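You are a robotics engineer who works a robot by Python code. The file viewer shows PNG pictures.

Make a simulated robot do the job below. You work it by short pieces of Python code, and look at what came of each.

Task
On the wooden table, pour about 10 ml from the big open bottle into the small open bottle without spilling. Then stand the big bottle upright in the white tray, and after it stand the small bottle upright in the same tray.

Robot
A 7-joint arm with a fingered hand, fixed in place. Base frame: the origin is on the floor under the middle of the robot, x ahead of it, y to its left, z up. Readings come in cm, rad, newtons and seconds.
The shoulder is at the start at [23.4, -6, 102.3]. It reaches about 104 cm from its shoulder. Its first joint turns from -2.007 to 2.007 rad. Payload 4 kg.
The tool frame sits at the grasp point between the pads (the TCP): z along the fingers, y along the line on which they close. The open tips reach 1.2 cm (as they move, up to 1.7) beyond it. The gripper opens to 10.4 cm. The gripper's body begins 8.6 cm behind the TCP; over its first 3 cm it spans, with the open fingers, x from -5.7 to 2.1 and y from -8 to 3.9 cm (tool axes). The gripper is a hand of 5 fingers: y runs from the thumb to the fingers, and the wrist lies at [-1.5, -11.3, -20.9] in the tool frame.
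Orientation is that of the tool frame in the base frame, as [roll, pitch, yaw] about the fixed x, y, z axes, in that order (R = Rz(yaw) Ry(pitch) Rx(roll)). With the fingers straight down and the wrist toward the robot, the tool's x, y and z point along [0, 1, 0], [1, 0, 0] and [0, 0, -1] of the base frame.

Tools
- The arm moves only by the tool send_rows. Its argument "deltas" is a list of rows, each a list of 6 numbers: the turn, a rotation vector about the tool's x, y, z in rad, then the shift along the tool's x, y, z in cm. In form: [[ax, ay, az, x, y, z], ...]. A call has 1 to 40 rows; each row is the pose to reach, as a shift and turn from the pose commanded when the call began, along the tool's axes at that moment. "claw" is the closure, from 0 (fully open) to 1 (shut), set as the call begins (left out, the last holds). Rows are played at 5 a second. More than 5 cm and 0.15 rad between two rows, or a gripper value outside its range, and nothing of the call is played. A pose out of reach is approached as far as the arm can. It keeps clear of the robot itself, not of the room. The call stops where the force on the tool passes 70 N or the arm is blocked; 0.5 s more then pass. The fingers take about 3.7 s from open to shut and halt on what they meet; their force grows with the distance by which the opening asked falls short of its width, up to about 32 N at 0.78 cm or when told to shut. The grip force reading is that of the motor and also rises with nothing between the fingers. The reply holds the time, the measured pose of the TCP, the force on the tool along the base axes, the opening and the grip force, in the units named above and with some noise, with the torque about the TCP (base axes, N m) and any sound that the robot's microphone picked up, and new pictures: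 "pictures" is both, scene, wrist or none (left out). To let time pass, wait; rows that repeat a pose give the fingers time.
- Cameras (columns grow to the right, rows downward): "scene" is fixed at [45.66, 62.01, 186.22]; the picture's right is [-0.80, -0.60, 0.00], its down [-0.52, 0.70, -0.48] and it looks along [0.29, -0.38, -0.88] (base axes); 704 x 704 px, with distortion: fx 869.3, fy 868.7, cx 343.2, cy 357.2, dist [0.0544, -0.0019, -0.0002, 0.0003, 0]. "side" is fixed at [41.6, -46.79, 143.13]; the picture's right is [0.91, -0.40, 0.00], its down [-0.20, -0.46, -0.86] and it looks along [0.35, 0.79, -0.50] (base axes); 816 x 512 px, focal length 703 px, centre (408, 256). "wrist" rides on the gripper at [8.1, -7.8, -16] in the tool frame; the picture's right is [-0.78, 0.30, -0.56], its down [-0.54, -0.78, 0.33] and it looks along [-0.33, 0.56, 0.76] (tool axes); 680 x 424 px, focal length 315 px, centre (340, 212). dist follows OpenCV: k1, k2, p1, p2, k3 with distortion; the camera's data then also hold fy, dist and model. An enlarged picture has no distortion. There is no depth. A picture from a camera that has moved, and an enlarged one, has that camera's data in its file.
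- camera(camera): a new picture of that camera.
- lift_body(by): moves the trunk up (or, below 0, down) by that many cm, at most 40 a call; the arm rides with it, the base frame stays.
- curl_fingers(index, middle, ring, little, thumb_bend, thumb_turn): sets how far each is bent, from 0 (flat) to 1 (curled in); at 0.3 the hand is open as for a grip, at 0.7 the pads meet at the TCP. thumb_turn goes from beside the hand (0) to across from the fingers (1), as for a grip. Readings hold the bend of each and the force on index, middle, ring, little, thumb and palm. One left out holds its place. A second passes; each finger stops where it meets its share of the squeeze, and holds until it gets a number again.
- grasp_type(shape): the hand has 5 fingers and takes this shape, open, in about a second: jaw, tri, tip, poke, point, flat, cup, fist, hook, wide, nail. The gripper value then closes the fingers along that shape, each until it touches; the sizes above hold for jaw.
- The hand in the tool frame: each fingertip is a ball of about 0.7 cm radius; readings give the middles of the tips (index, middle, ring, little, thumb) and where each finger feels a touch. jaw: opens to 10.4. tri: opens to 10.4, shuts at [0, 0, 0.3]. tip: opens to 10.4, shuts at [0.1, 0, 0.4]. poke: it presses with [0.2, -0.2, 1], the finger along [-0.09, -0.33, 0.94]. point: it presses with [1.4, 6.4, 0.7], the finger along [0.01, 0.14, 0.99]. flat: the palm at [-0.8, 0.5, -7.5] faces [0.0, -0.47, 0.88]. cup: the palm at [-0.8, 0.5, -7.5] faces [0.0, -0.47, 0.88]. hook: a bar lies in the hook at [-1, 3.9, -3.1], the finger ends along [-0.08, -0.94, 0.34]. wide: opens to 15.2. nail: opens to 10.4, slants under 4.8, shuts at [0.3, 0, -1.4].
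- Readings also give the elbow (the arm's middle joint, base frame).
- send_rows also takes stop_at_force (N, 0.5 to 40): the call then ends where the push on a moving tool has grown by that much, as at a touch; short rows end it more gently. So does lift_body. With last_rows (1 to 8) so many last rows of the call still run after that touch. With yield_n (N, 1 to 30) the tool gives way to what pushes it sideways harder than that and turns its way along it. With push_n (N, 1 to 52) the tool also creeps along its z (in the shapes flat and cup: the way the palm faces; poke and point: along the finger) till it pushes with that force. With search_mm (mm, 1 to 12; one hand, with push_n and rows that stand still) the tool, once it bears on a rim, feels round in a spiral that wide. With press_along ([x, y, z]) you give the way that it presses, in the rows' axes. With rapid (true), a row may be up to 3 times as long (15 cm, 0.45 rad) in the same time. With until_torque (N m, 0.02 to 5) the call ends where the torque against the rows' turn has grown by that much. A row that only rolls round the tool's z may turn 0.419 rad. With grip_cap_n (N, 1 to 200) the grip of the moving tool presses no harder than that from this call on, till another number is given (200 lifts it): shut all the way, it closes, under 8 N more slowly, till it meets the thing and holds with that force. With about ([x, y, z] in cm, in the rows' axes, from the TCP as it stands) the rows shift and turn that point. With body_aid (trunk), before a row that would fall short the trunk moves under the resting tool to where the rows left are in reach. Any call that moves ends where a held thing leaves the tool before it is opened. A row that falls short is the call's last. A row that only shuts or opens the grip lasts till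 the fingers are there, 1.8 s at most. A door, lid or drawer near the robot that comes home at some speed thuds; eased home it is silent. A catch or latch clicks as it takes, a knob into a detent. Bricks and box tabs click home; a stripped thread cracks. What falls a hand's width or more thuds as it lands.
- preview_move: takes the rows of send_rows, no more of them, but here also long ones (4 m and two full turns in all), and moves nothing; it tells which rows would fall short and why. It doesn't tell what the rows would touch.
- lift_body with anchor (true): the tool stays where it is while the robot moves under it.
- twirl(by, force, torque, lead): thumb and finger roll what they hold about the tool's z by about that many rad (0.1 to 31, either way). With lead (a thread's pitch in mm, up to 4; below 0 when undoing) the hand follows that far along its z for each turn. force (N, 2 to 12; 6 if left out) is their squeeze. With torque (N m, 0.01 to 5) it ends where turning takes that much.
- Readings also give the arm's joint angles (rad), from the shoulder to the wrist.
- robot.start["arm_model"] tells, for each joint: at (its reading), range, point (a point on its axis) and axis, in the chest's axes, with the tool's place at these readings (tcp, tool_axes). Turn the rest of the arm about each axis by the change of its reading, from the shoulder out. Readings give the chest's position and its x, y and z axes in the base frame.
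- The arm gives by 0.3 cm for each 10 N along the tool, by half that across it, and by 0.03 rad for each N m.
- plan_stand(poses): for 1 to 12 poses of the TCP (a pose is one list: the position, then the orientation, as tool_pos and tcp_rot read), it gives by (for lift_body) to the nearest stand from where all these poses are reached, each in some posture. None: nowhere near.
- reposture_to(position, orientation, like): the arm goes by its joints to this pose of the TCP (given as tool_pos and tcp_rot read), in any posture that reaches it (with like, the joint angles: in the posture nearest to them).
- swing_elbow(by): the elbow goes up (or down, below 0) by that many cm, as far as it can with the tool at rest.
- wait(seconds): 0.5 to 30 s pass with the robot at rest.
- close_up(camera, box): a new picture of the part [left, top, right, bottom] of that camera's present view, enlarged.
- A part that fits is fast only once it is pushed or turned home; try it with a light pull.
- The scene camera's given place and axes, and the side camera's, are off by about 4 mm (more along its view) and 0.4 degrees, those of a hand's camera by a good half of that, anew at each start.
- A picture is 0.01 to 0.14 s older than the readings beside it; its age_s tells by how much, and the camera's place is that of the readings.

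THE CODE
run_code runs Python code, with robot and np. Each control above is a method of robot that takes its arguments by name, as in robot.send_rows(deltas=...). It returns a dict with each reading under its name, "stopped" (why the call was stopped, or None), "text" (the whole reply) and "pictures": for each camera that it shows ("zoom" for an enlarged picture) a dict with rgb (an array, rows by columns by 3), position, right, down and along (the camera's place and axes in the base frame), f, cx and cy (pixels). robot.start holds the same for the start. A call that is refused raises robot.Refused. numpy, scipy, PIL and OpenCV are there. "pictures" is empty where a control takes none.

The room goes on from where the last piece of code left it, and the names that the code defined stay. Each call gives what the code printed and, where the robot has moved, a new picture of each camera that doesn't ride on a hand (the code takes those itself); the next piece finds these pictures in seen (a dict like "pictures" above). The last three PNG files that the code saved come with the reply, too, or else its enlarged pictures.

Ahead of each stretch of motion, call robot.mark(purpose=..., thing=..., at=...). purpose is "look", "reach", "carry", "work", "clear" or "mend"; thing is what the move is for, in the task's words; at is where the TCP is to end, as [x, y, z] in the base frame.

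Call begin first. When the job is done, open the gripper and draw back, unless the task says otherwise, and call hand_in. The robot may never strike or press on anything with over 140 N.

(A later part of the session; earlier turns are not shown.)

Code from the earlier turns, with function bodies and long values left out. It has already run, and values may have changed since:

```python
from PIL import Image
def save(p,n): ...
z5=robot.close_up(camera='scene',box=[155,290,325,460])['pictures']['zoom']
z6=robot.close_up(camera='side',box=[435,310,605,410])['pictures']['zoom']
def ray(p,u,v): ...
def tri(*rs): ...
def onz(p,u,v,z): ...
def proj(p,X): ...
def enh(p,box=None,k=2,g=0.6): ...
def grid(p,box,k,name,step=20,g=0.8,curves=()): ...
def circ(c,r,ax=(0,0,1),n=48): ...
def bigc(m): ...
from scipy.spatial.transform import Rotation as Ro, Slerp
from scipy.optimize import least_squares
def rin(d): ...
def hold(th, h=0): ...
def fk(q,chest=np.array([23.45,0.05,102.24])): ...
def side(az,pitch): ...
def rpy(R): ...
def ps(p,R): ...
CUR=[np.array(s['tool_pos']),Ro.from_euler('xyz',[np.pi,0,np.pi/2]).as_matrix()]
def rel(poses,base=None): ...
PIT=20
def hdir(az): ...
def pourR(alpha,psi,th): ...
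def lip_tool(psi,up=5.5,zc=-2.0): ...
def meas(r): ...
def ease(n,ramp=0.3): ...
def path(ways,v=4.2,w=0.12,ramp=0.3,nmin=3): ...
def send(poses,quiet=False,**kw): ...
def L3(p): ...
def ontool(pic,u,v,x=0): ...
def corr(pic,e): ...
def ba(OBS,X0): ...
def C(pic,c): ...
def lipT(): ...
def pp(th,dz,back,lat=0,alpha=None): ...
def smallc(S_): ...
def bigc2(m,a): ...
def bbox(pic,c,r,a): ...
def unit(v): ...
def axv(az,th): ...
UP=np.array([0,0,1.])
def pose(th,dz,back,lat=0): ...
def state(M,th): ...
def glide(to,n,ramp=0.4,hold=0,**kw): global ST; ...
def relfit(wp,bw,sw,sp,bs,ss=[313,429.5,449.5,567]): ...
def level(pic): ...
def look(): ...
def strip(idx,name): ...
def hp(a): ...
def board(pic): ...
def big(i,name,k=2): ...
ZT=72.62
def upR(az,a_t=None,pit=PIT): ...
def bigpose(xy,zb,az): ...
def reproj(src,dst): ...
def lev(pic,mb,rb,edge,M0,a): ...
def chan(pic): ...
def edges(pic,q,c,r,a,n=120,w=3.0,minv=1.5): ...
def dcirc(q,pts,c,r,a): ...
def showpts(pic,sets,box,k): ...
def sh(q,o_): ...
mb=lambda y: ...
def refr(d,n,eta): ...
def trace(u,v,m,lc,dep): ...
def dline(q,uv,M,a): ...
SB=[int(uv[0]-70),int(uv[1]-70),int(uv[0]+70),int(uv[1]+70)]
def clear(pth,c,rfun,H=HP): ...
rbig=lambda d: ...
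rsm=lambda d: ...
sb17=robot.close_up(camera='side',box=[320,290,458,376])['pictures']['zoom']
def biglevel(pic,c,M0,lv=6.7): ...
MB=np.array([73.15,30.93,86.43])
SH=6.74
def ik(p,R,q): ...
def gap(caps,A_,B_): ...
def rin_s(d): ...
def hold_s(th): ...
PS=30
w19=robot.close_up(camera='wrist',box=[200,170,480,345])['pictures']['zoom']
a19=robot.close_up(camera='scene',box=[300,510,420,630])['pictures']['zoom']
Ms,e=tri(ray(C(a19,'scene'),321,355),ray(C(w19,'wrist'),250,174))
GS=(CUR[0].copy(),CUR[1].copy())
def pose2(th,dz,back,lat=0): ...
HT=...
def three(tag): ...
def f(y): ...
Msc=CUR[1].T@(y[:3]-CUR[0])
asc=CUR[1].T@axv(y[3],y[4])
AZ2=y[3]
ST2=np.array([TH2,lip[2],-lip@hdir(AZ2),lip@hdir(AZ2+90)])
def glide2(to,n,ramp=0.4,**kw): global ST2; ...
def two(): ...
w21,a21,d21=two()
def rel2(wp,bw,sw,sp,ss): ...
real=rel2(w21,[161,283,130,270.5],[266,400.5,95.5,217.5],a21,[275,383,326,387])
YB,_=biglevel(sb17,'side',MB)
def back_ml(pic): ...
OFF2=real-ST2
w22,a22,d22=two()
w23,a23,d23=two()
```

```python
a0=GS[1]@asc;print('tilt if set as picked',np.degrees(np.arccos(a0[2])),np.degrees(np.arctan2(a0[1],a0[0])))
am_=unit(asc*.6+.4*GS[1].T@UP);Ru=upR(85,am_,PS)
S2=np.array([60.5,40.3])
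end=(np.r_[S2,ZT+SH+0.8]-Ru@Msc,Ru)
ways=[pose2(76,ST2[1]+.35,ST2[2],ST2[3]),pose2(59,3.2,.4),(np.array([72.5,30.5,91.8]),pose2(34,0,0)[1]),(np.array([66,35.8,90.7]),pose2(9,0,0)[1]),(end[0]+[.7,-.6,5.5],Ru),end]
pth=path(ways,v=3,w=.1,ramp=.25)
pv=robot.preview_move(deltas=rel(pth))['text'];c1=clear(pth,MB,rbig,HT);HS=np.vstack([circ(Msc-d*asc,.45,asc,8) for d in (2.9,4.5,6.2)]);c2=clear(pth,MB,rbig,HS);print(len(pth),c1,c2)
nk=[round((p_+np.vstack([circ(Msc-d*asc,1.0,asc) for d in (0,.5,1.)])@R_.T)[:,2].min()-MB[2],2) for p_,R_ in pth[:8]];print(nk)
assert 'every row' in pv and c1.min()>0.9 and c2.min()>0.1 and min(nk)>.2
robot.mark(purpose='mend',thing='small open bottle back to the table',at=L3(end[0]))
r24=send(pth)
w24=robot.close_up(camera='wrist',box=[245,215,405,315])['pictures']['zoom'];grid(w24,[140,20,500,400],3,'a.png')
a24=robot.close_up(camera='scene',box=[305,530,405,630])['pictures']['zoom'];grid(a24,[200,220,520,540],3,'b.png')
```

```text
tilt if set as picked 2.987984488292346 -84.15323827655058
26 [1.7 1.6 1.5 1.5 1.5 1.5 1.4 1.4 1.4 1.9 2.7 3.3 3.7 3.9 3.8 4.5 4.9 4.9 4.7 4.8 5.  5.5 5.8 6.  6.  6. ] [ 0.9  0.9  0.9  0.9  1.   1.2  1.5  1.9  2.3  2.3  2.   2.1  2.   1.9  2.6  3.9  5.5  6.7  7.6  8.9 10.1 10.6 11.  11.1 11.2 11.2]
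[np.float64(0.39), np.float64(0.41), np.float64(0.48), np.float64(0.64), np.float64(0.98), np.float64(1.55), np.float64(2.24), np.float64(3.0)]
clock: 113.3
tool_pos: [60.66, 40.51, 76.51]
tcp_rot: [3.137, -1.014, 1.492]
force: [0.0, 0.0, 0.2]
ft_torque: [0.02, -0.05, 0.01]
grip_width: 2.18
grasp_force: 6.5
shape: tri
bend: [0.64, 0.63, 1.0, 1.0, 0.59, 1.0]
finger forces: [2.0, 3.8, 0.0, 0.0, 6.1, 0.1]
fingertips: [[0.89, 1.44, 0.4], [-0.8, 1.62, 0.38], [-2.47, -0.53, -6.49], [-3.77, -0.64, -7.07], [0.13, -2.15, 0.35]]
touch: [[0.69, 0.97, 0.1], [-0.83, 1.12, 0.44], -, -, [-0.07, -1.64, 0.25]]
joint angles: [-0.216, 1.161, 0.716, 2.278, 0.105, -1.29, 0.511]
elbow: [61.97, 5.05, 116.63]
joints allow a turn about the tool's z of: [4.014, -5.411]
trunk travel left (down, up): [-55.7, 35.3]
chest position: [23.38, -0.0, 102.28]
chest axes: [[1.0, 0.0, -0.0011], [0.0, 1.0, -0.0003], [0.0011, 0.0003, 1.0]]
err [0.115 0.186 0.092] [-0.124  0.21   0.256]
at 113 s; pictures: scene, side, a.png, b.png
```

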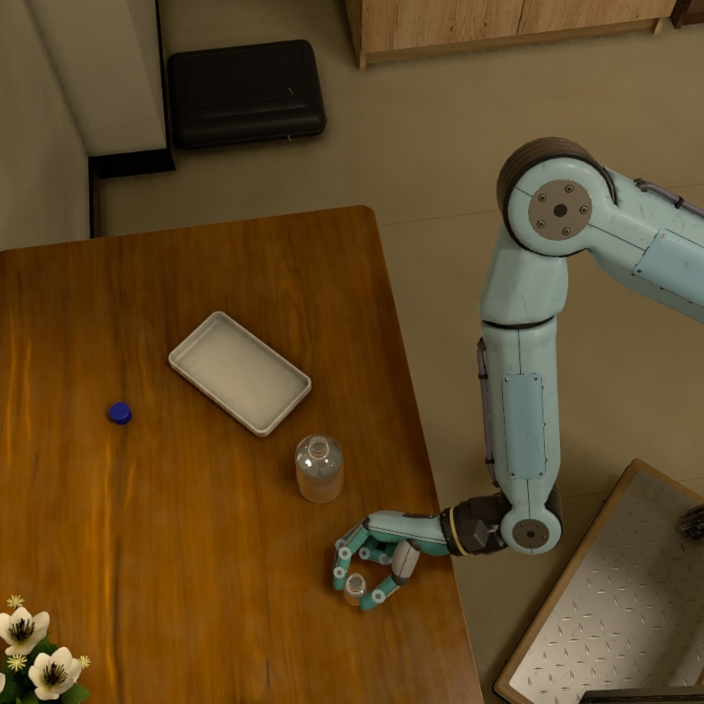

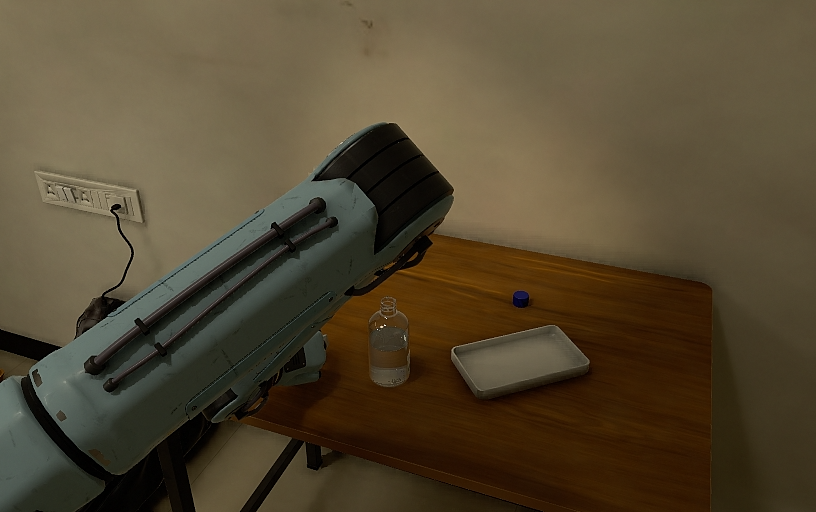

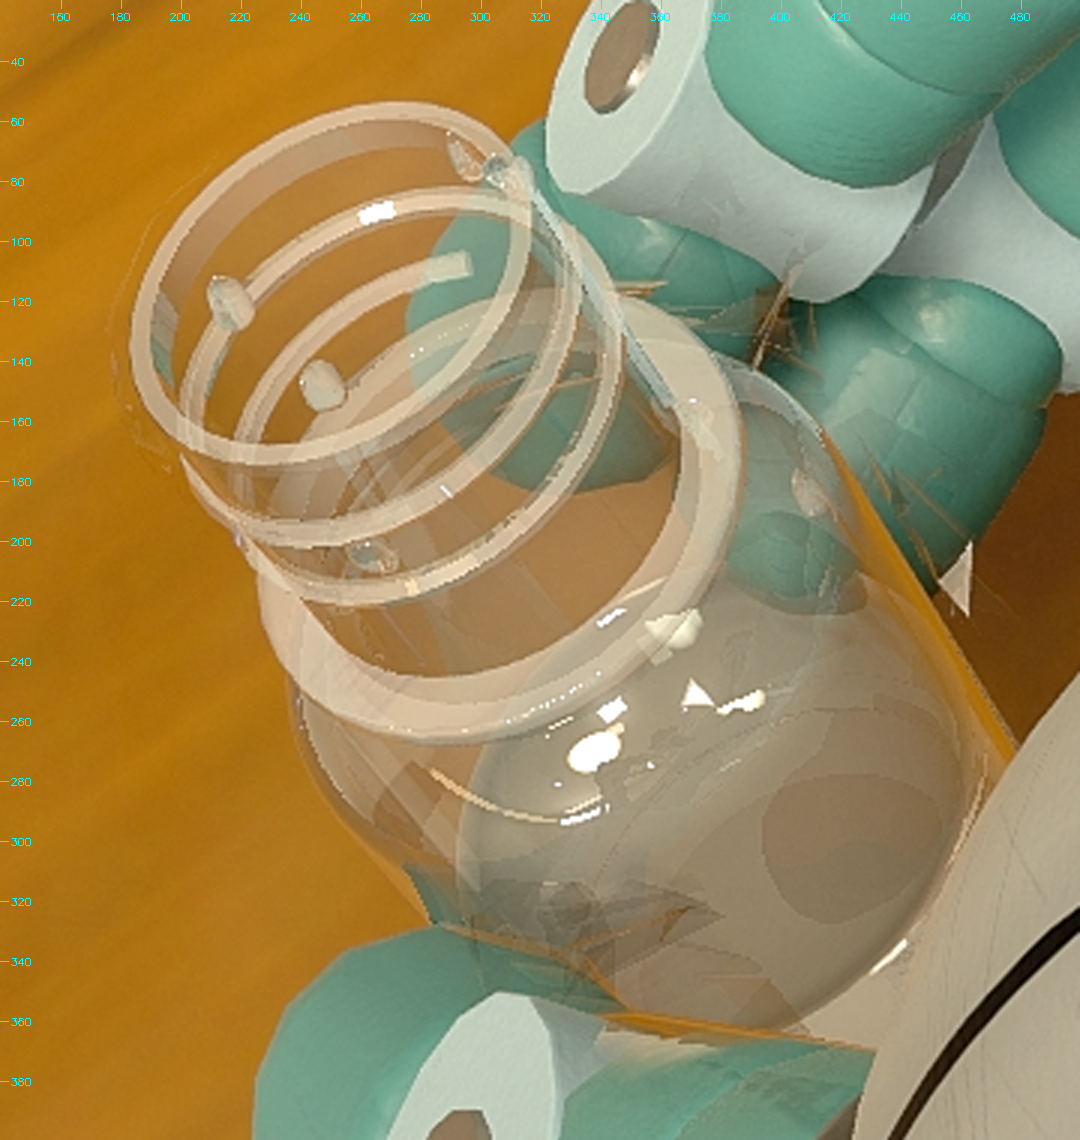

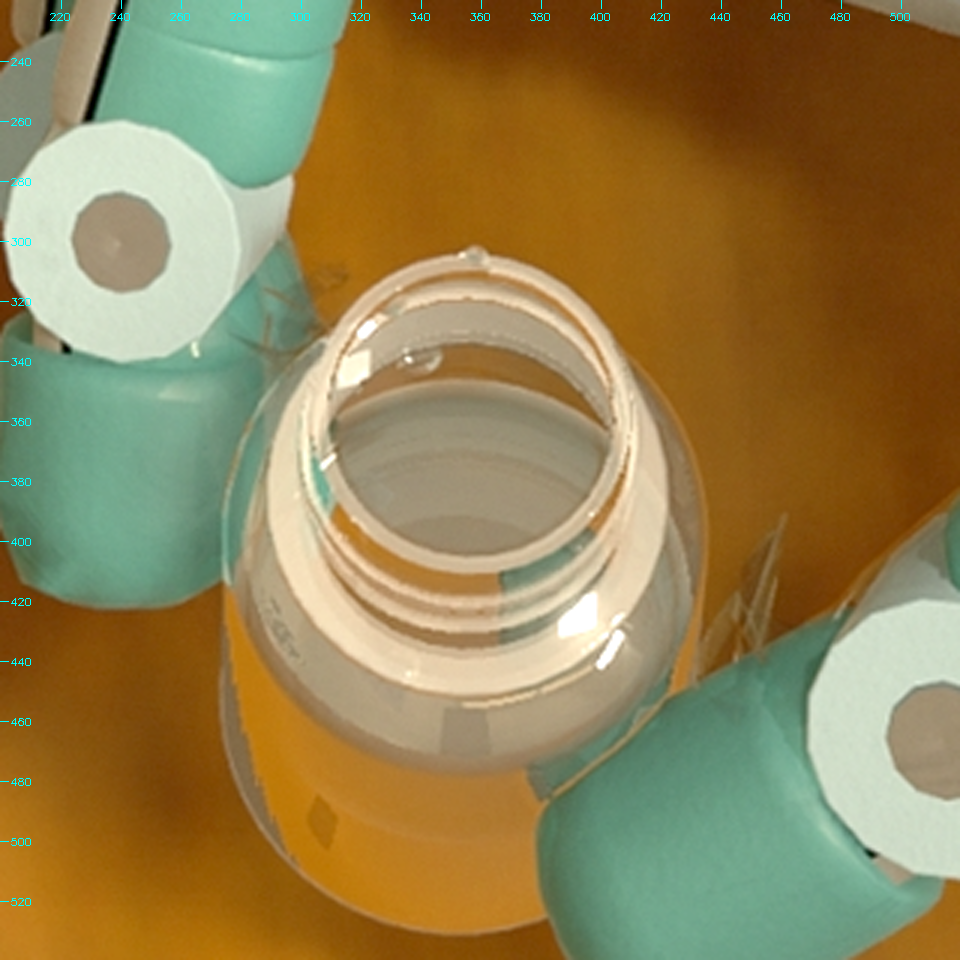

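```python
def inhand(pic,sp,mb,sb_,edge,M0):
    qw=C(pic,'wrist');qs=C(sp,'scene')
    def f(y):
        a=unit([y[3],y[4],1]);w=sh(qw,y[6:9])
        return np.r_[bbox(w,y[:3],.92,a)-mb,bbox(qs,y[:3],.92,a)-sb_[0],(bbox(qs,y[:3]-6.45*a,1.445,a)[[0,3]]-sb_[1]),dcirc(w,np.array(edge,float),y[:3]-y[5]*a,1.377,UP),y[6:9]/.15]
    o=least_squares(f,np.r_[M0,0,0,4.3,0,0,0],loss='soft_l1');y=o.x;print(y,o.fun.round(1));print('edge depth',6.44-y[5],'ml',(6.44-y[5]-0.073)*5.96);return y
y24=inhand(w24,a24,[183,317.5,53,174.7],([304.5,410.5,304,410.5],[272.5,531]),[(291.7,310),(297,283),(345,221),(362,211),(427,210),(452,233),(464,265),(463,291),(441,335),(408,361)],np.r_[S2,80.2])
y19=inhand(w19,a19,[211.3,288.3,139,209],([277.5,365,311.5,398.5],[249.5,505.5]),[(270.5,282),(275,260),(290,238),(310,223),(338,218),(360,231),(368.5,255),(360,285),(340,305)],Ms)
d24=robot.close_up(camera='side',box=[320,290,458,376])['pictures']['zoom'];back_ml(d24)
Image.fromarray(np.hstack([enh(d,[270,190,550,512],2,.8) for d in (sb17,d23,d24)])).save('c.png')
```

```text
[60.448 40.427 80.094  0.006 -0.018  4.462  0.105 -0.081 -0.002] [-0.4 -0.1  0.3  0.1 -0.4  0.3 -0.3 -0.3  0.1  0.8 -0.6  0.9  0.2 -1.1 -0.6  1.9  1.1 -0.1 -1.  -0.2  0.7 -0.5 -0. ]
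edge depth 1.978430278495554 ml 11.356364459833502
[61.358 39.37  79.529  0.01  -0.035  4.066  0.161 -0.082  0.014] [ 0.1 -0.8  0.6 -0.2 -0.2  0.3 -0.1 -0.3 -0.   0.6 -0.4  0.4  0.7 -0.2 -0.6  1.   0.8 -0.2  0.   1.1 -0.5  0.1]
edge depth 2.374388533489607 ml 13.716275659598058
returned ml 2.15 r 3.053 res 0.25
at 113 s; pictures: c.png
```

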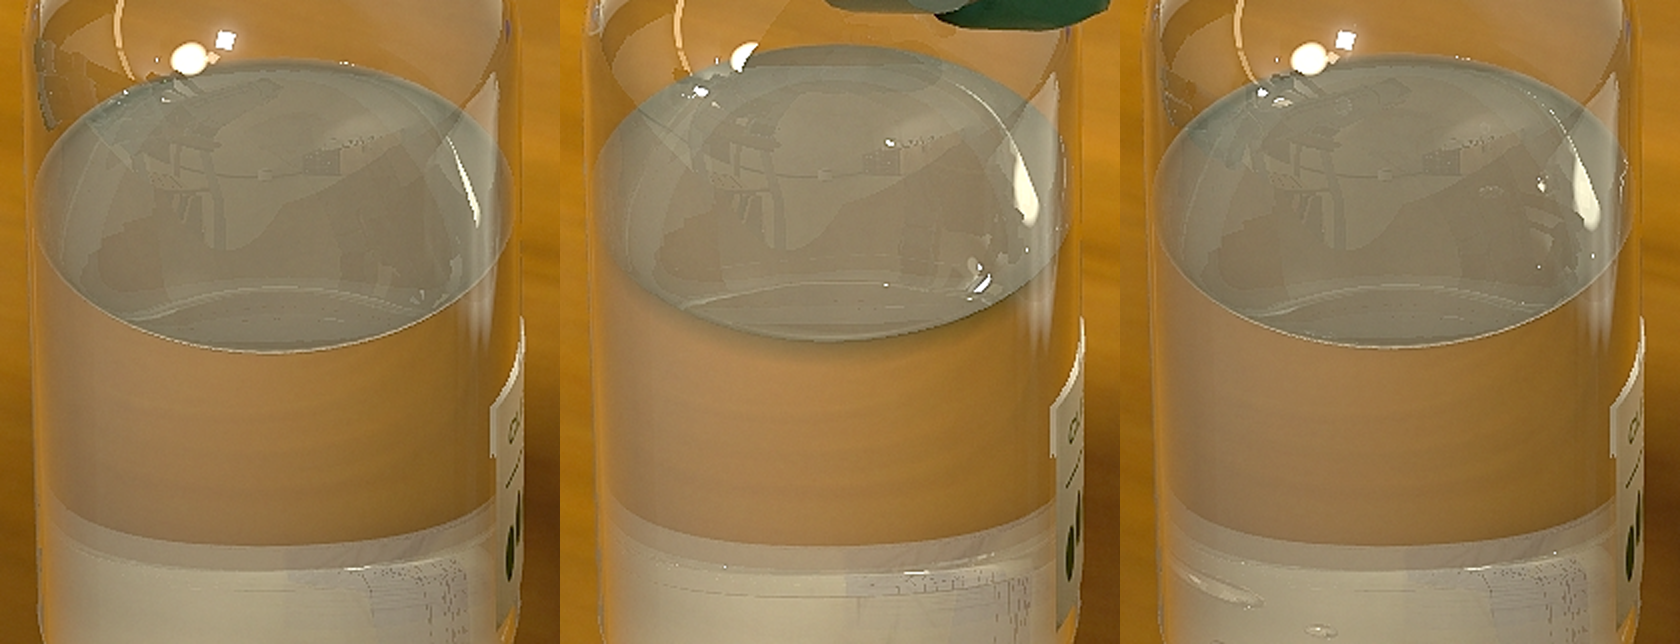

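```python
c0=CUR[0].copy();R0=CUR[1].copy()
a_=unit([y24[3],y24[4],1]);v=np.cross(a_,UP);R1=Ro.from_rotvec(v*0.8).as_matrix()@R0
robot.mark(purpose='mend',thing='stand the small open bottle on the table',at=L3(c0-[0,0,.75]))
r=send([(c0-[0,0,d],R1) for d in (0.2,0.4,0.56,0.68,0.78,0.87,0.96,1.05)],stop_at_force=2,quiet=True)
if r['stopped']: CUR[:]=[np.r_[c0[:2],r['tool_pos'][2]-0.03],R1]
print(r['tool_pos'],r['force'],r['finger forces'])
assert r['tool_pos'][2]<75.95
robot.mark(purpose='mend',thing='let go of the small open bottle',at=L3(CUR[0]))
r25=send([tuple(CUR)],claw=0.45)
w25=robot.close_up(camera='wrist',box=[245,215,405,315])['pictures']['zoom'];grid(w25,[100,0,540,424],2,'a.png')
a25=robot.close_up(camera='scene',box=[305,530,405,630])['pictures']['zoom'];grid(a25,[150,170,570,590],2,'b.png')
```

```text
STOPPED stopped in row 7: the force on the tool changed by as much as was asked; the commanded pose now lies on the row's line, as far along as the tool got
[60.59, 40.32, 75.82] [-0.4, 1.0, 2.0] [2.8, 4.1, 0.1, 0.0, 7.0, 0.1]
clock: 116.3
tool_pos: [60.64, 40.46, 75.81]
tcp_rot: [3.121, -1.004, 1.504]
force: [0.0, -0.8, 0.1]
mean force: [-0.01, -0.16, 0.5]
ft_torque: [0.01, -0.01, 0.0]
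grip_width: 5.76
grasp_force: 0.1
shape: tri
bend: [0.48, 0.48, 0.95, 0.96, 0.48, 1.0]
finger forces: [0.0, 0.1, 0.1, 0.1, 0.0, 0.0]
fingertips: [[0.9, 3.63, 0.48], [-0.83, 3.6, 0.4], [-2.47, -0.69, -5.51], [-3.62, -0.77, -6.2], [-0.01, -3.69, 0.31]]
joint angles: [-0.225, 1.173, 0.703, 2.271, 0.105, -1.299, 0.504]
elbow: [62.09, 5.65, 115.83]
joints allow a turn about the tool's z of: [4.014, -5.411]
trunk travel left (down, up): [-55.8, 35.2]
chest position: [23.38, -0.0, 102.28]
chest axes: [[1.0, 0.0, -0.001], [0.0, 1.0, -0.0003], [0.001, 0.0003, 1.0]]
err [0.095 0.136 0.02 ] [0.082 0.058 0.166]
at 116 s; pictures: scene, side, a.png, b.png
```

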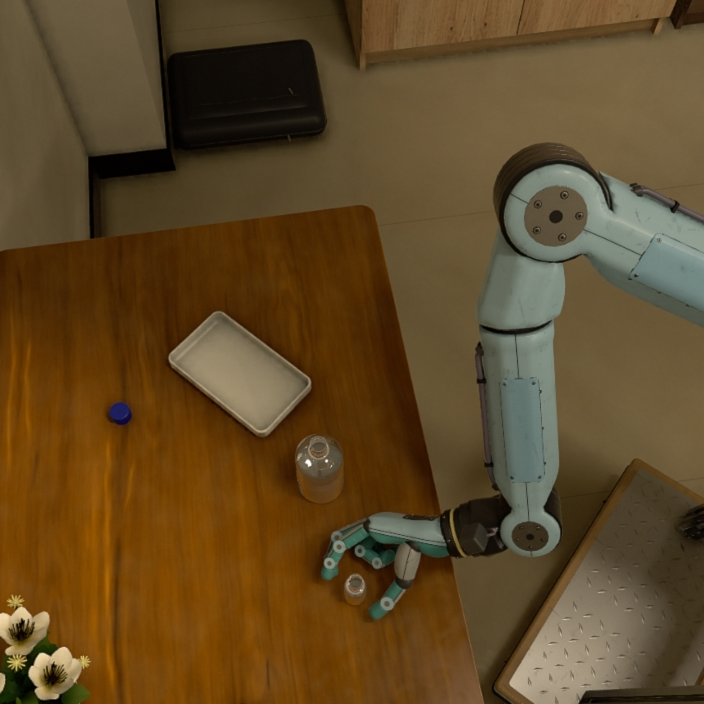

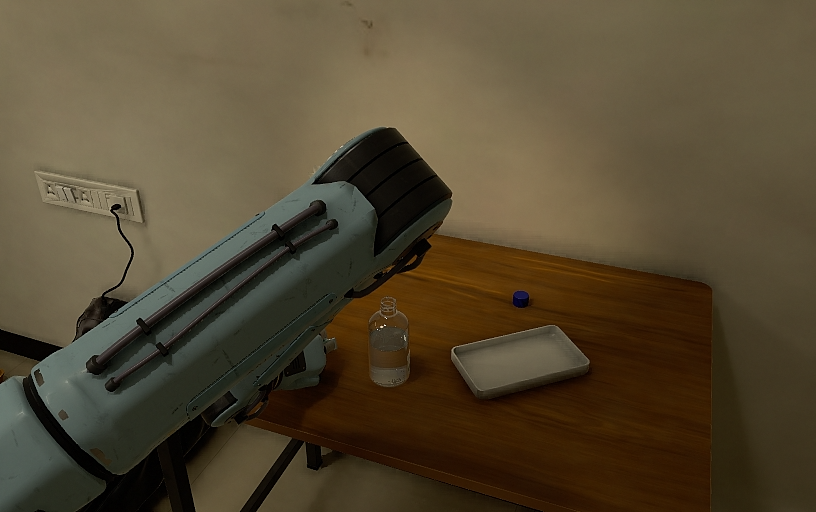

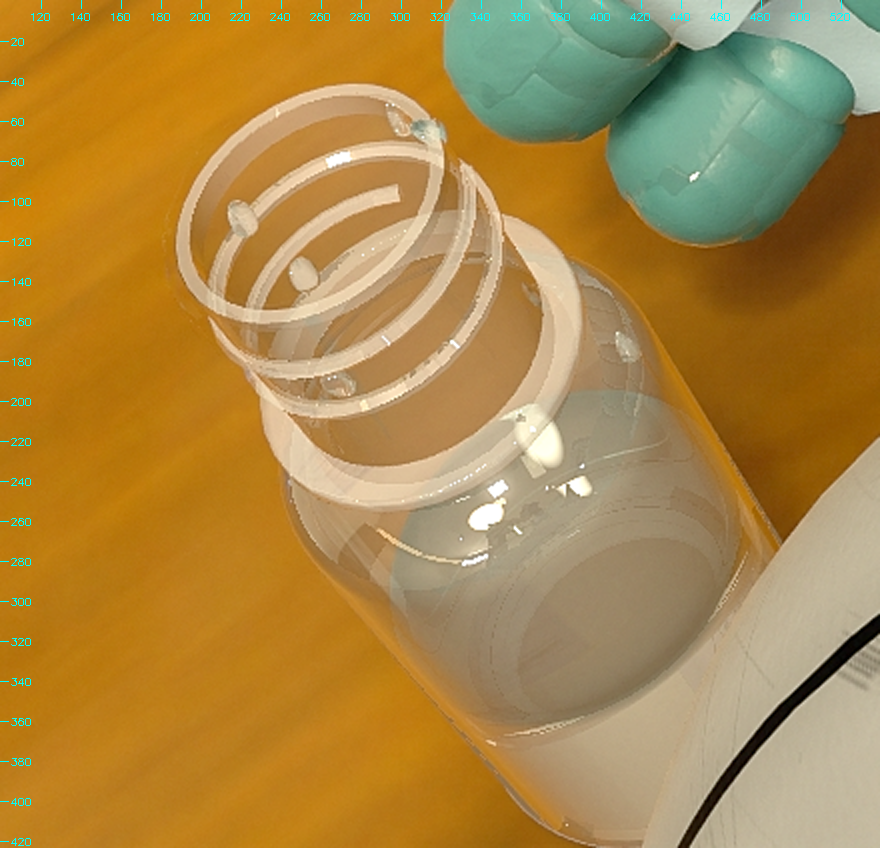

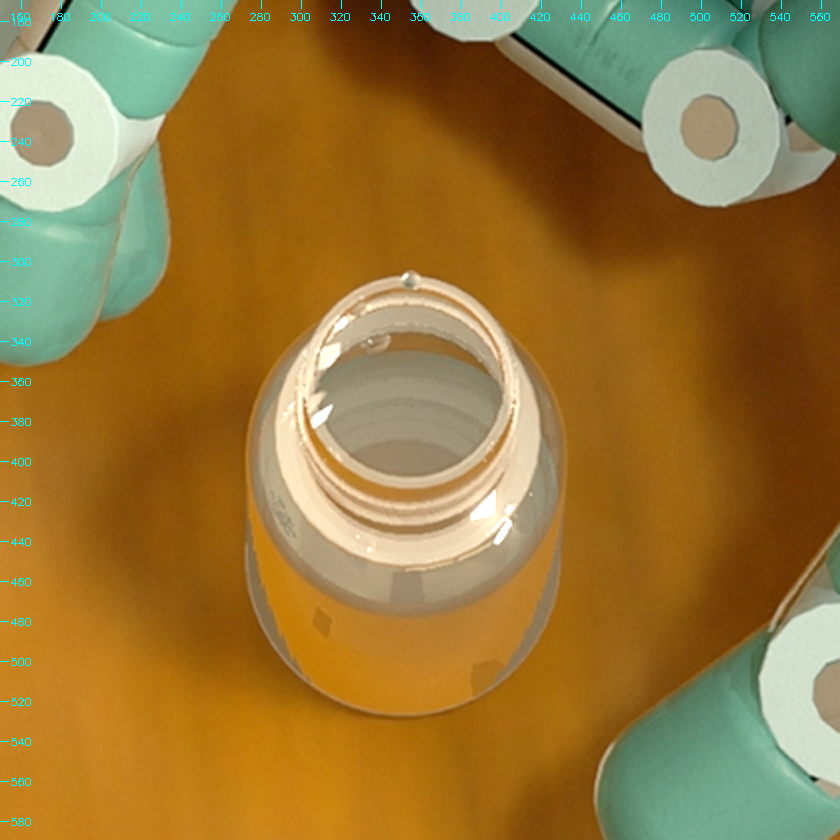

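```python
S=onz(C(a25,'scene'),356,360.5,79.37);print('small',S,tri(ray(C(a25,'scene'),356,360.5),ray(C(w25,'wrist'),254.5,101)))
for a,b in [((257,90),(738,272)),((58,280),(570,90)),((438,588),(83,200)),((642,376),(212,402))]:
    print('tray',tri(ray(C(z5,'scene'),*a),ray(C(z6,'side'),*b)))
for n,uv in (('far x',(155,180)),('+y',(245,438)),('near x',(552,493)),('-y',(455,222))): print(n,onz(C(z5,'scene'),*uv,75.0))
Rg=side(55,PIT);g=np.r_[MB[:2],80.6]+Rg[:,2]*1.9+Rg[:,1]*0.05-[.08,.1,0]
pre=g-9.5*hdir(50)+[0,0,.8]
HO=np.array([[.9,3.6,.4],[-.8,3.6,.4],[.9,4.2,-3.3],[-.9,5,-3.1],[1,2.8,-7.8],[-2.8,2.6,-3.6],[-2.7,0,-3.8],[-4.2,1.8,-4.7],[-3.8,-.6,-4.8],[-4.6,2,-8],[0,-3.7,.35],[.4,-4.2,-4.9]])
pth=path([(CUR[0]-5.5*hdir(85)+[0,0,2.6],side(84,29)),(np.array([61.5,27.5,80.5]),side(68,24)),(pre,Rg)],v=2.8,w=.1,ramp=.25)
pv=robot.preview_move(deltas=rel(pth+[(g,Rg)]))['text'];c1=clear(pth,MB,rbig,HO);c2=clear(pth,S,rsm,HO);print(len(pth),c1,c2,pv)
sweep=np.array([[x_,y_,z_] for x_,z_ in((-2.8,.8),(-4.3,-.8),(.5,.6)) for y_ in np.linspace(-6,6,13)]);c3=clear([(pre,Rg)],MB,rbig,sweep);print(c3)
assert 'every row' in pv and c1.min()>1.2 and c2.min()>.7 and c3[0]>1.5
robot.mark(purpose='reach',thing='big open bottle',at=L3(g))
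r=send(pth,quiet=True);assert r['stopped'] is None
r26=robot.grasp_type(shape='jaw');print(r26['text'])
w26=robot.camera(camera='wrist')['pictures']['wrist'];grid(C(w26,'wrist'),[0,0,680,424],2,'w.png',step=50,curves=[(circ(MB,1.08),(255,0,0))])
```

```text
small [60.532 40.347 79.37 ] (array([60.454, 40.407, 79.456]), [0.08, 0.08])
tray (array([101.413,  19.313,  74.685]), [0.06, 0.06])
tray (array([101.858,  29.474,  74.911]), [0.06, 0.06])
tray (array([83.767, 30.647, 74.905]), [0.04, 0.04])
tray (array([83.   , 20.325, 74.911]), [0.15, 0.15])
far x [101.812  24.413  75.   ]
+y [92.607 30.26  75.   ]
near x [82.874 25.647 75.   ]
-y [92.15  19.408 75.   ]
12 [5.6 5.1 4.5 4.3 4.6 4.8 4.8 4.9 4.4 3.8 3.6 3.5] [ 1.1  1.1  2.1  3.8  5.7  7.3  8.7  9.6 10.2 10.9 11.5 11.7] every row is in reach
fingertips at the last pose, as now bent (base frame): [[77.5, 30.8, 80.6], [77.1, 30.3, 79.0], [70.1, 27.7, 79.4], [69.4, 26.9, 78.6], [71.3, 34.6, 79.8]]
[2.9]
clock: 120.1
tool_pos: [68.06, 25.12, 80.73]
tcp_rot: [-3.137, -1.223, 0.96]
force: [-0.5, 0.3, 0.2]
ft_torque: [0.02, 0.0, -0.03]
grip_width: 10.32
grasp_force: 0.1
shape: jaw
bend: [0.31, 0.31, 0.35, 0.41, 0.33, 0.97]
finger forces: [0.0, 0.1, 0.0, 0.1, 0.0, 0.0]
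fingertips: [[0.63, 5.67, 0.32], [-1.07, 5.85, 0.44], [-2.81, 5.22, 0.1], [-4.27, 4.8, -1.35], [-0.03, -5.84, 0.24]]
joint angles: [0.014, 1.21, 0.745, 2.435, 0.188, -1.751, 0.724]
elbow: [64.0, -3.87, 114.6]
trunk travel left (down, up): [-55.8, 35.2]
chest position: [23.38, -0.02, 102.28]
chest axes: [[1.0, 0.0, -0.0011], [0.0, 1.0, -0.0001], [0.0011, 0.0001, 1.0]]
at 120 s; pictures: scene, side, w.png
```

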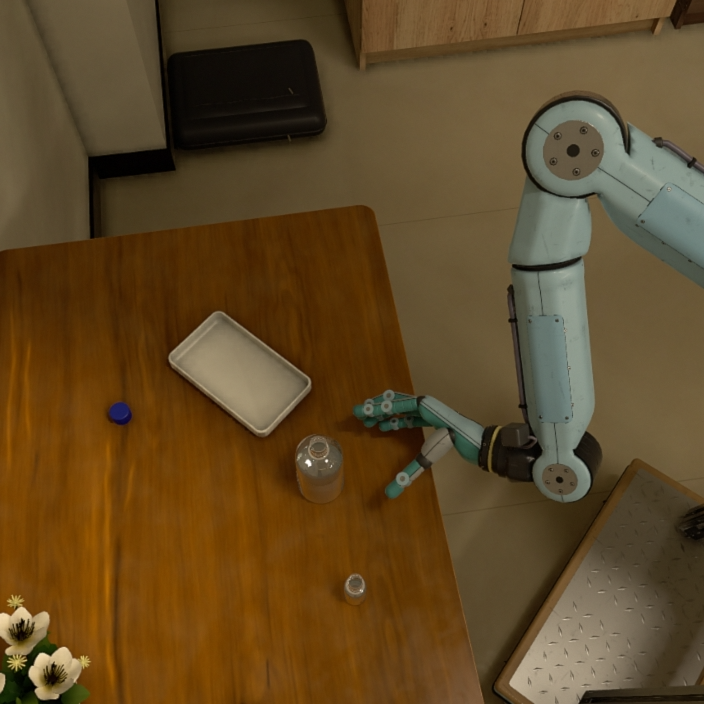

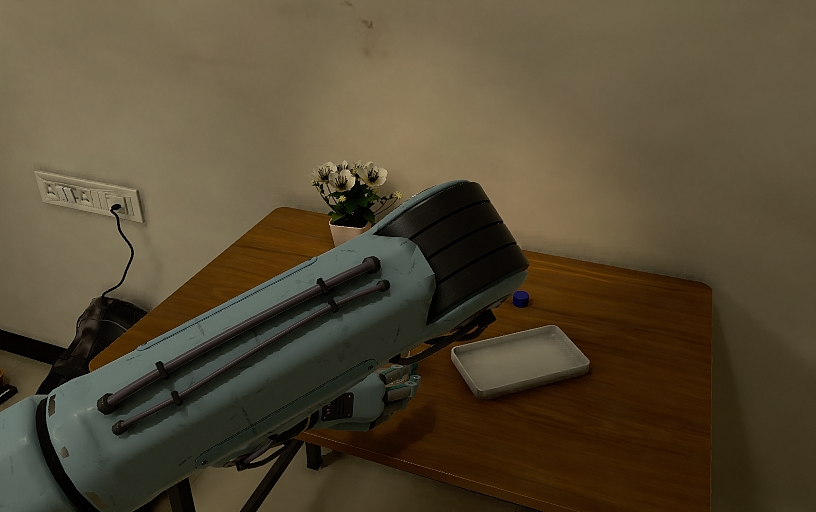

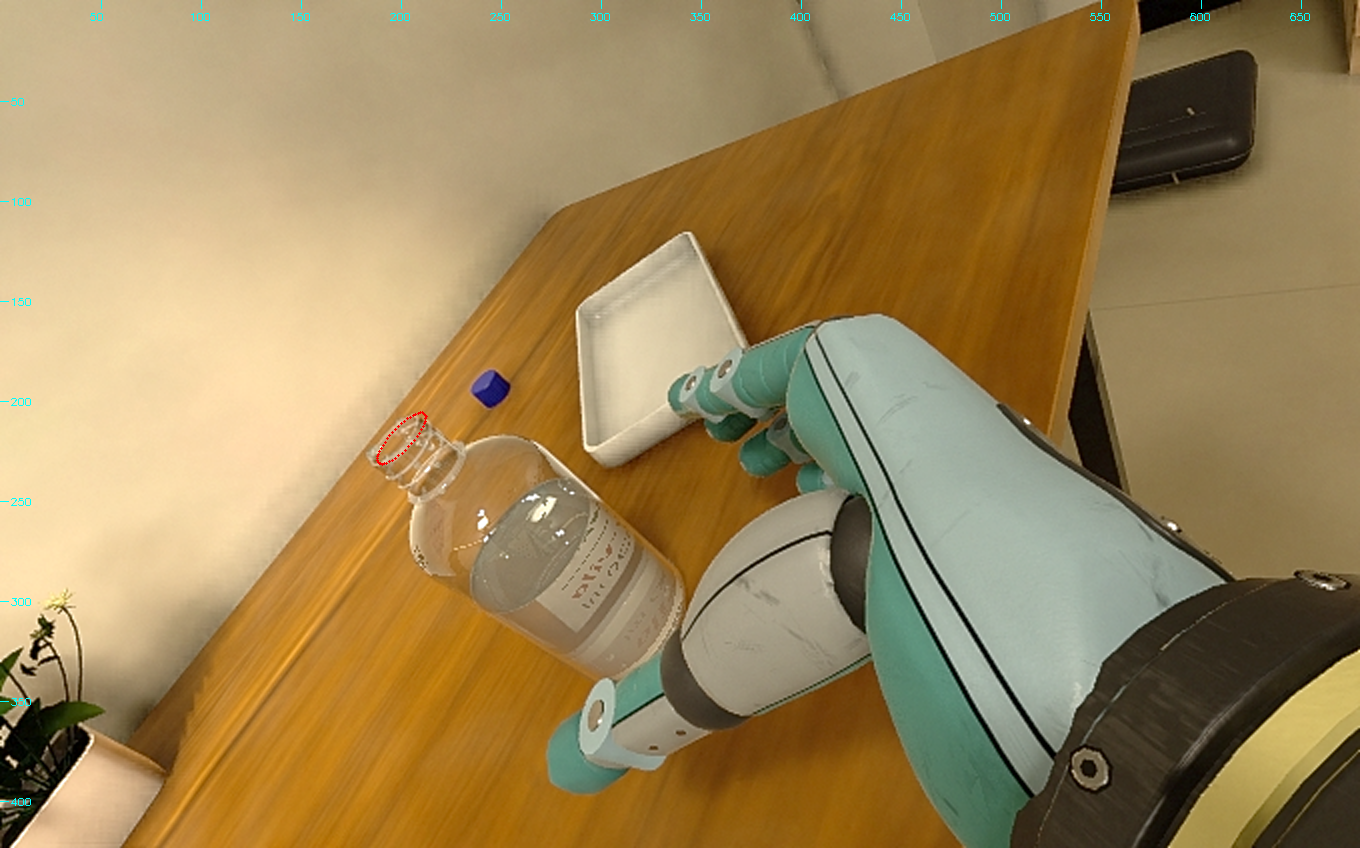

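```python
g=g+[0,0,.1]
robot.mark(purpose='reach',thing='big open bottle',at=L3(g))
r=send(path([(g,Rg)],v=1.7),quiet=True);print(r['tool_pos'],r['finger forces'],g);assert r['stopped'] is None and max(r['finger forces'])<1
r27=send([tuple(CUR)],claw=1,grip_cap_n=24,pictures='wrist');w27=r27['pictures']['wrist']
grid(C(w27,'wrist'),[220,140,500,400],3,'w.png',curves=[(circ(MB,1.08),(255,0,0))])
a27=robot.close_up(camera='scene',box=SB)['pictures']['zoom']
grid(C(a27,'scene'),[150,150,600,620],2,'a.png',curves=[(circ(MB,1.08),(255,0,0)),(circ(MB-13.4*UP,3.14),(0,255,0))])
```

```text
[74.02, 32.34, 80.03] [0.0, 0.0, 0.0, 0.0, 0.0, 0.1] [74.135 32.264 80.05 ]
clock: 125.2
tool_pos: [74.04, 32.37, 80.06]
tcp_rot: [3.141, -1.223, 0.965]
force: [1.0, 0.3, 0.5]
mean force: [0.09, 0.12, 0.02]
ft_torque: [-0.02, -0.03, 0.01]
grip_width: 4.27
grasp_force: 23.7
shape: jaw
bend: [0.57, 0.53, 0.51, 0.46, 0.51, 1.0]
finger forces: [13.1, 6.1, 2.6, 0.1, 22.2, 0.0]
fingertips: [[0.58, 2.52, 0.29], [-1.05, 2.87, 0.39], [-2.78, 3.33, -0.04], [-4.18, 4.04, -1.2], [0.13, -2.79, 0.24]]
touch: [[0.46, 2.62, -0.67], [-1.18, 2.57, -0.03], [-2.76, 2.78, -0.13], -, [-0.07, -2.66, -0.68]]
joint angles: [-0.061, 1.225, 0.791, 2.182, 0.257, -1.569, 0.654]
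elbow: [64.24, -0.5, 114.29]
joints allow a turn about the tool's z of: [2.967, -5.585]
trunk travel left (down, up): [-55.8, 35.2]
chest position: [23.39, -0.01, 102.28]
chest axes: [[1.0, 0.0, -0.0011], [0.0, 1.0, -0.0002], [0.0011, 0.0002, 1.0]]
err [-0.095  0.106  0.01 ] [ 0.053 -0.051  0.259]
at 125 s; pictures: scene, side, w.png, a.png
```

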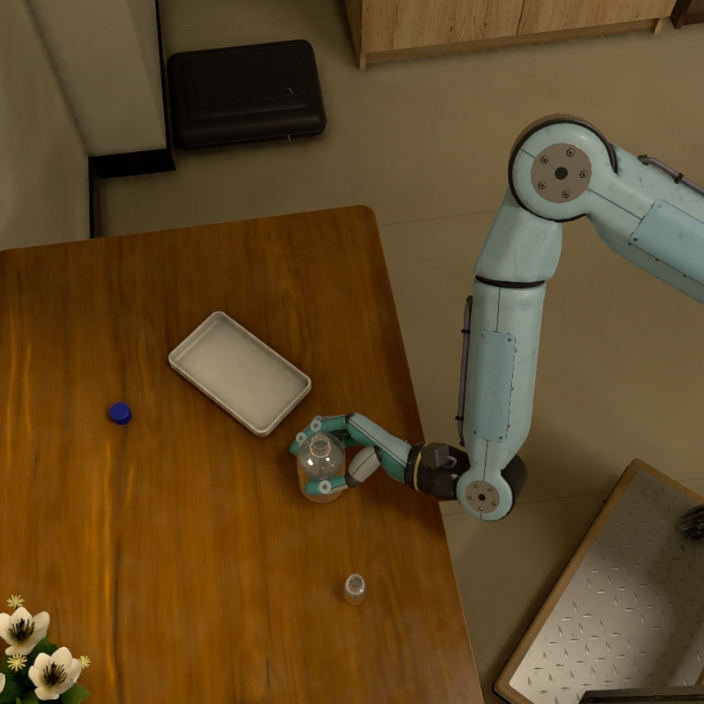

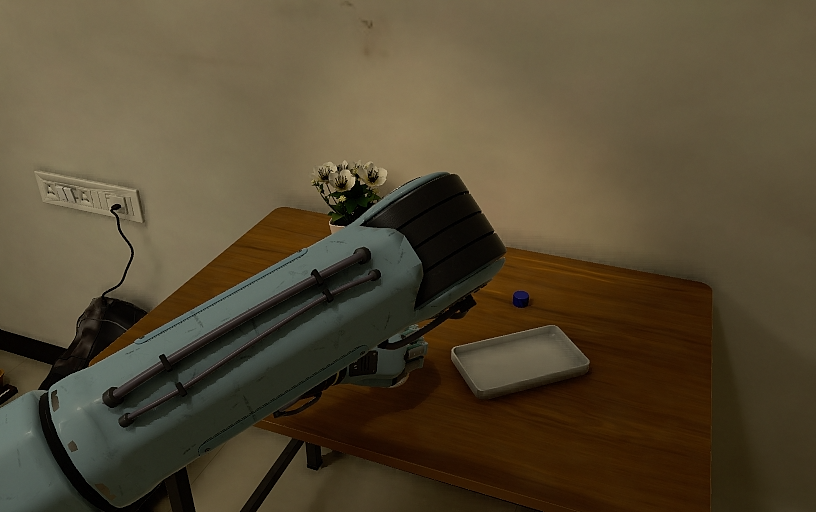

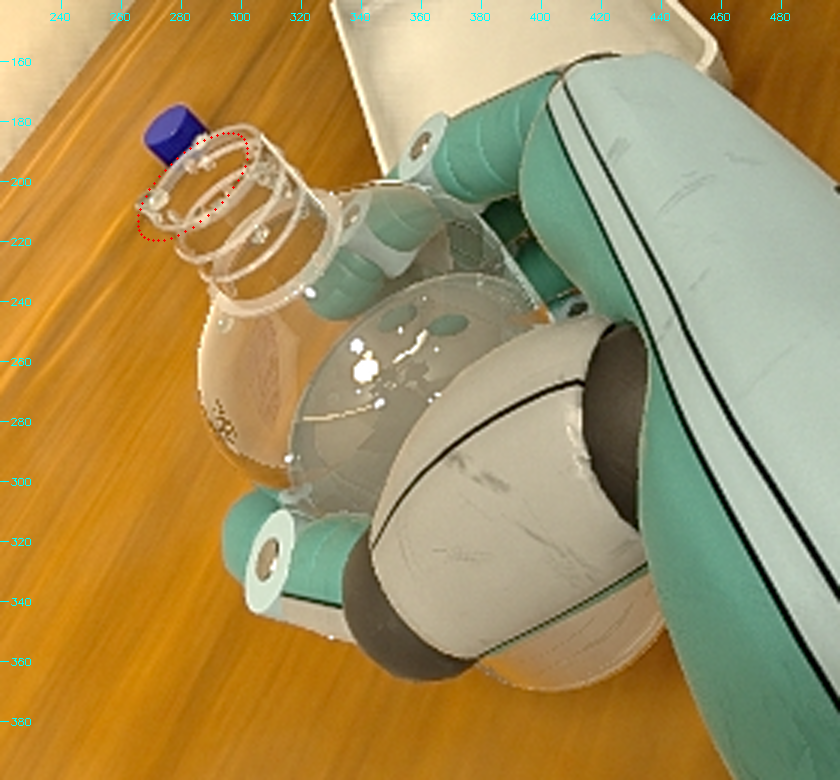

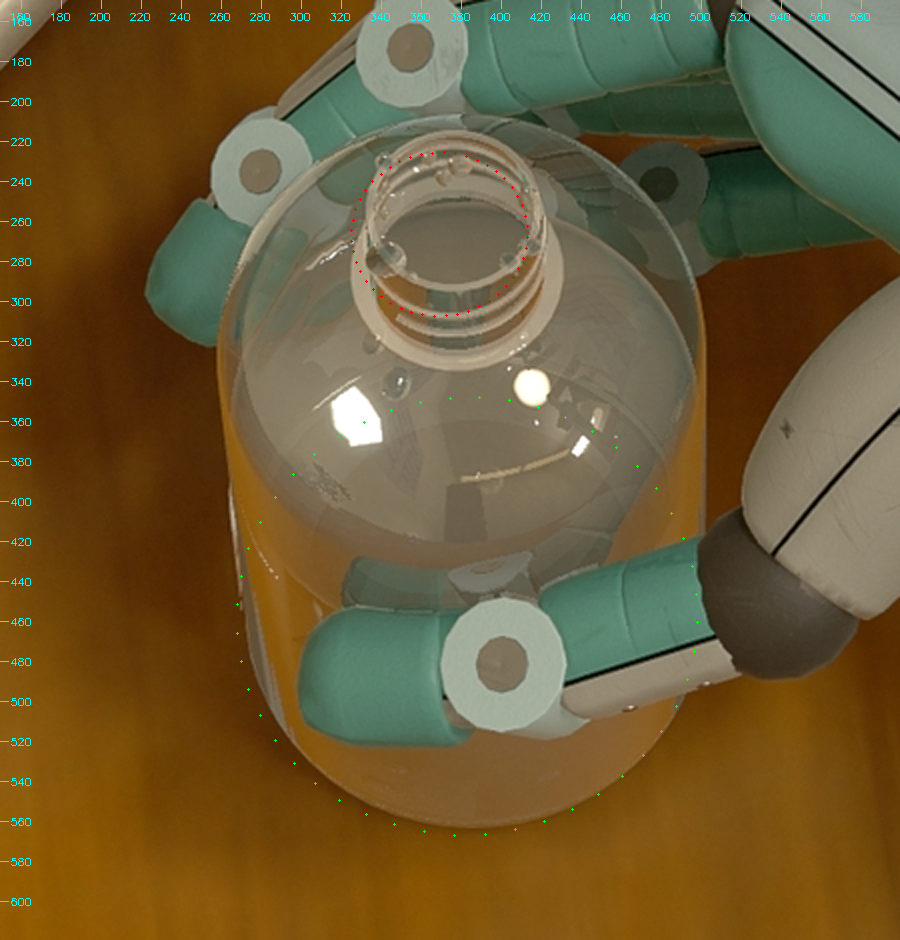

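```python
TB=np.array([96.2,24.7]);c0=CUR[0].copy();off=c0[:2]-(MB[:2]+[-.05,-.15]);e=np.r_[TB+off,c0[2]]
pth=path([(c0+[1.2,-.3,3.6],Rg),(np.r_[(c0[:2]+e[:2])/2,c0[2]+5.2],Rg),(e+[-1.0,.25,3.9],Rg),(e+[0,0,1.2],Rg)],v=3,ramp=.3)
pv=robot.preview_move(deltas=rel(pth))['text'];assert 'every row' in pv
for p_,R_ in pth:
    x_=p_[0]-off[0]
    if 79<x_<87.5: assert p_[2]-c0[2]>3.6
robot.mark(purpose='carry',thing='big open bottle into the white tray',at=L3(e+[0,0,.3]))
r=send(pth,quiet=True);print(r['tool_pos'],r['force'],r['finger forces']);assert r['stopped'] is None
c1=CUR[0].copy()
r28=send([(c1-[0,0,d],Rg) for d in (0.25,0.48,0.68,0.84,0.98,1.1,1.22,1.34,1.46)],stop_at_force=3.5,pictures='wrist')
if r28['stopped']: CUR[:]=[np.r_[c1[:2],r28['tool_pos'][2]-0.05],Rg]
a28=robot.close_up(camera='scene',box=[140,270,330,460])['pictures']['zoom'];grid(a28,[0,0,704,704],1,'a.png',step=50);save(r28['pictures']['wrist'],'w.png')
```

```text
[97.19, 26.23, 81.5] [0.6, -0.3, -2.6] [13.3, 5.2, 3.8, 0.0, 23.1, 0.0]
STOPPED stopped in row 7: the force on the tool changed by as much as was asked; the commanded pose now lies on the row's line, as far along as the tool got
clock: 130.4
tool_pos: [97.18, 26.13, 80.42]
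tcp_rot: [-3.14, -1.224, 0.961]
force: [-0.2, -0.4, -1.1]
ft_torque: [0.03, -0.04, 0.02]
grip_width: 4.08
grasp_force: 24.2
shape: jaw
bend: [0.57, 0.54, 0.51, 0.46, 0.52, 1.0]
finger forces: [13.4, 6.4, 3.3, 0.1, 23.0, 0.1]
fingertips: [[0.58, 2.52, 0.29], [-1.1, 2.92, 0.44], [-2.74, 3.23, 0.02], [-4.18, 4.04, -1.2], [0.2, -2.82, 0.26]]
touch: [[0.52, 2.54, -0.74], [-1.24, 2.52, 0.08], [-2.67, 2.8, -0.1], -, [0.0, -2.73, -0.72]]
joint angles: [0.12, 1.251, 0.74, 1.679, 0.096, -0.969, 0.6]
elbow: [64.49, -8.16, 112.9]
joints allow a turn about the tool's z of: [3.665, -6.283]
trunk travel left (down, up): [-55.9, 35.1]
chest position: [23.4, -0.03, 102.31]
chest axes: [[1.0, 0.0, -0.0013], [0.0, 1.0, 0.0], [0.0013, 0.0, 1.0]]
stopped in row 7: the force on the tool changed by as much as was asked; the commanded pose now lies on the row's line, as far along as the tool got
err [0. 0. 0.] [0. 0. 0.]
at 130 s; pictures: scene, side, a.png, w.png
```

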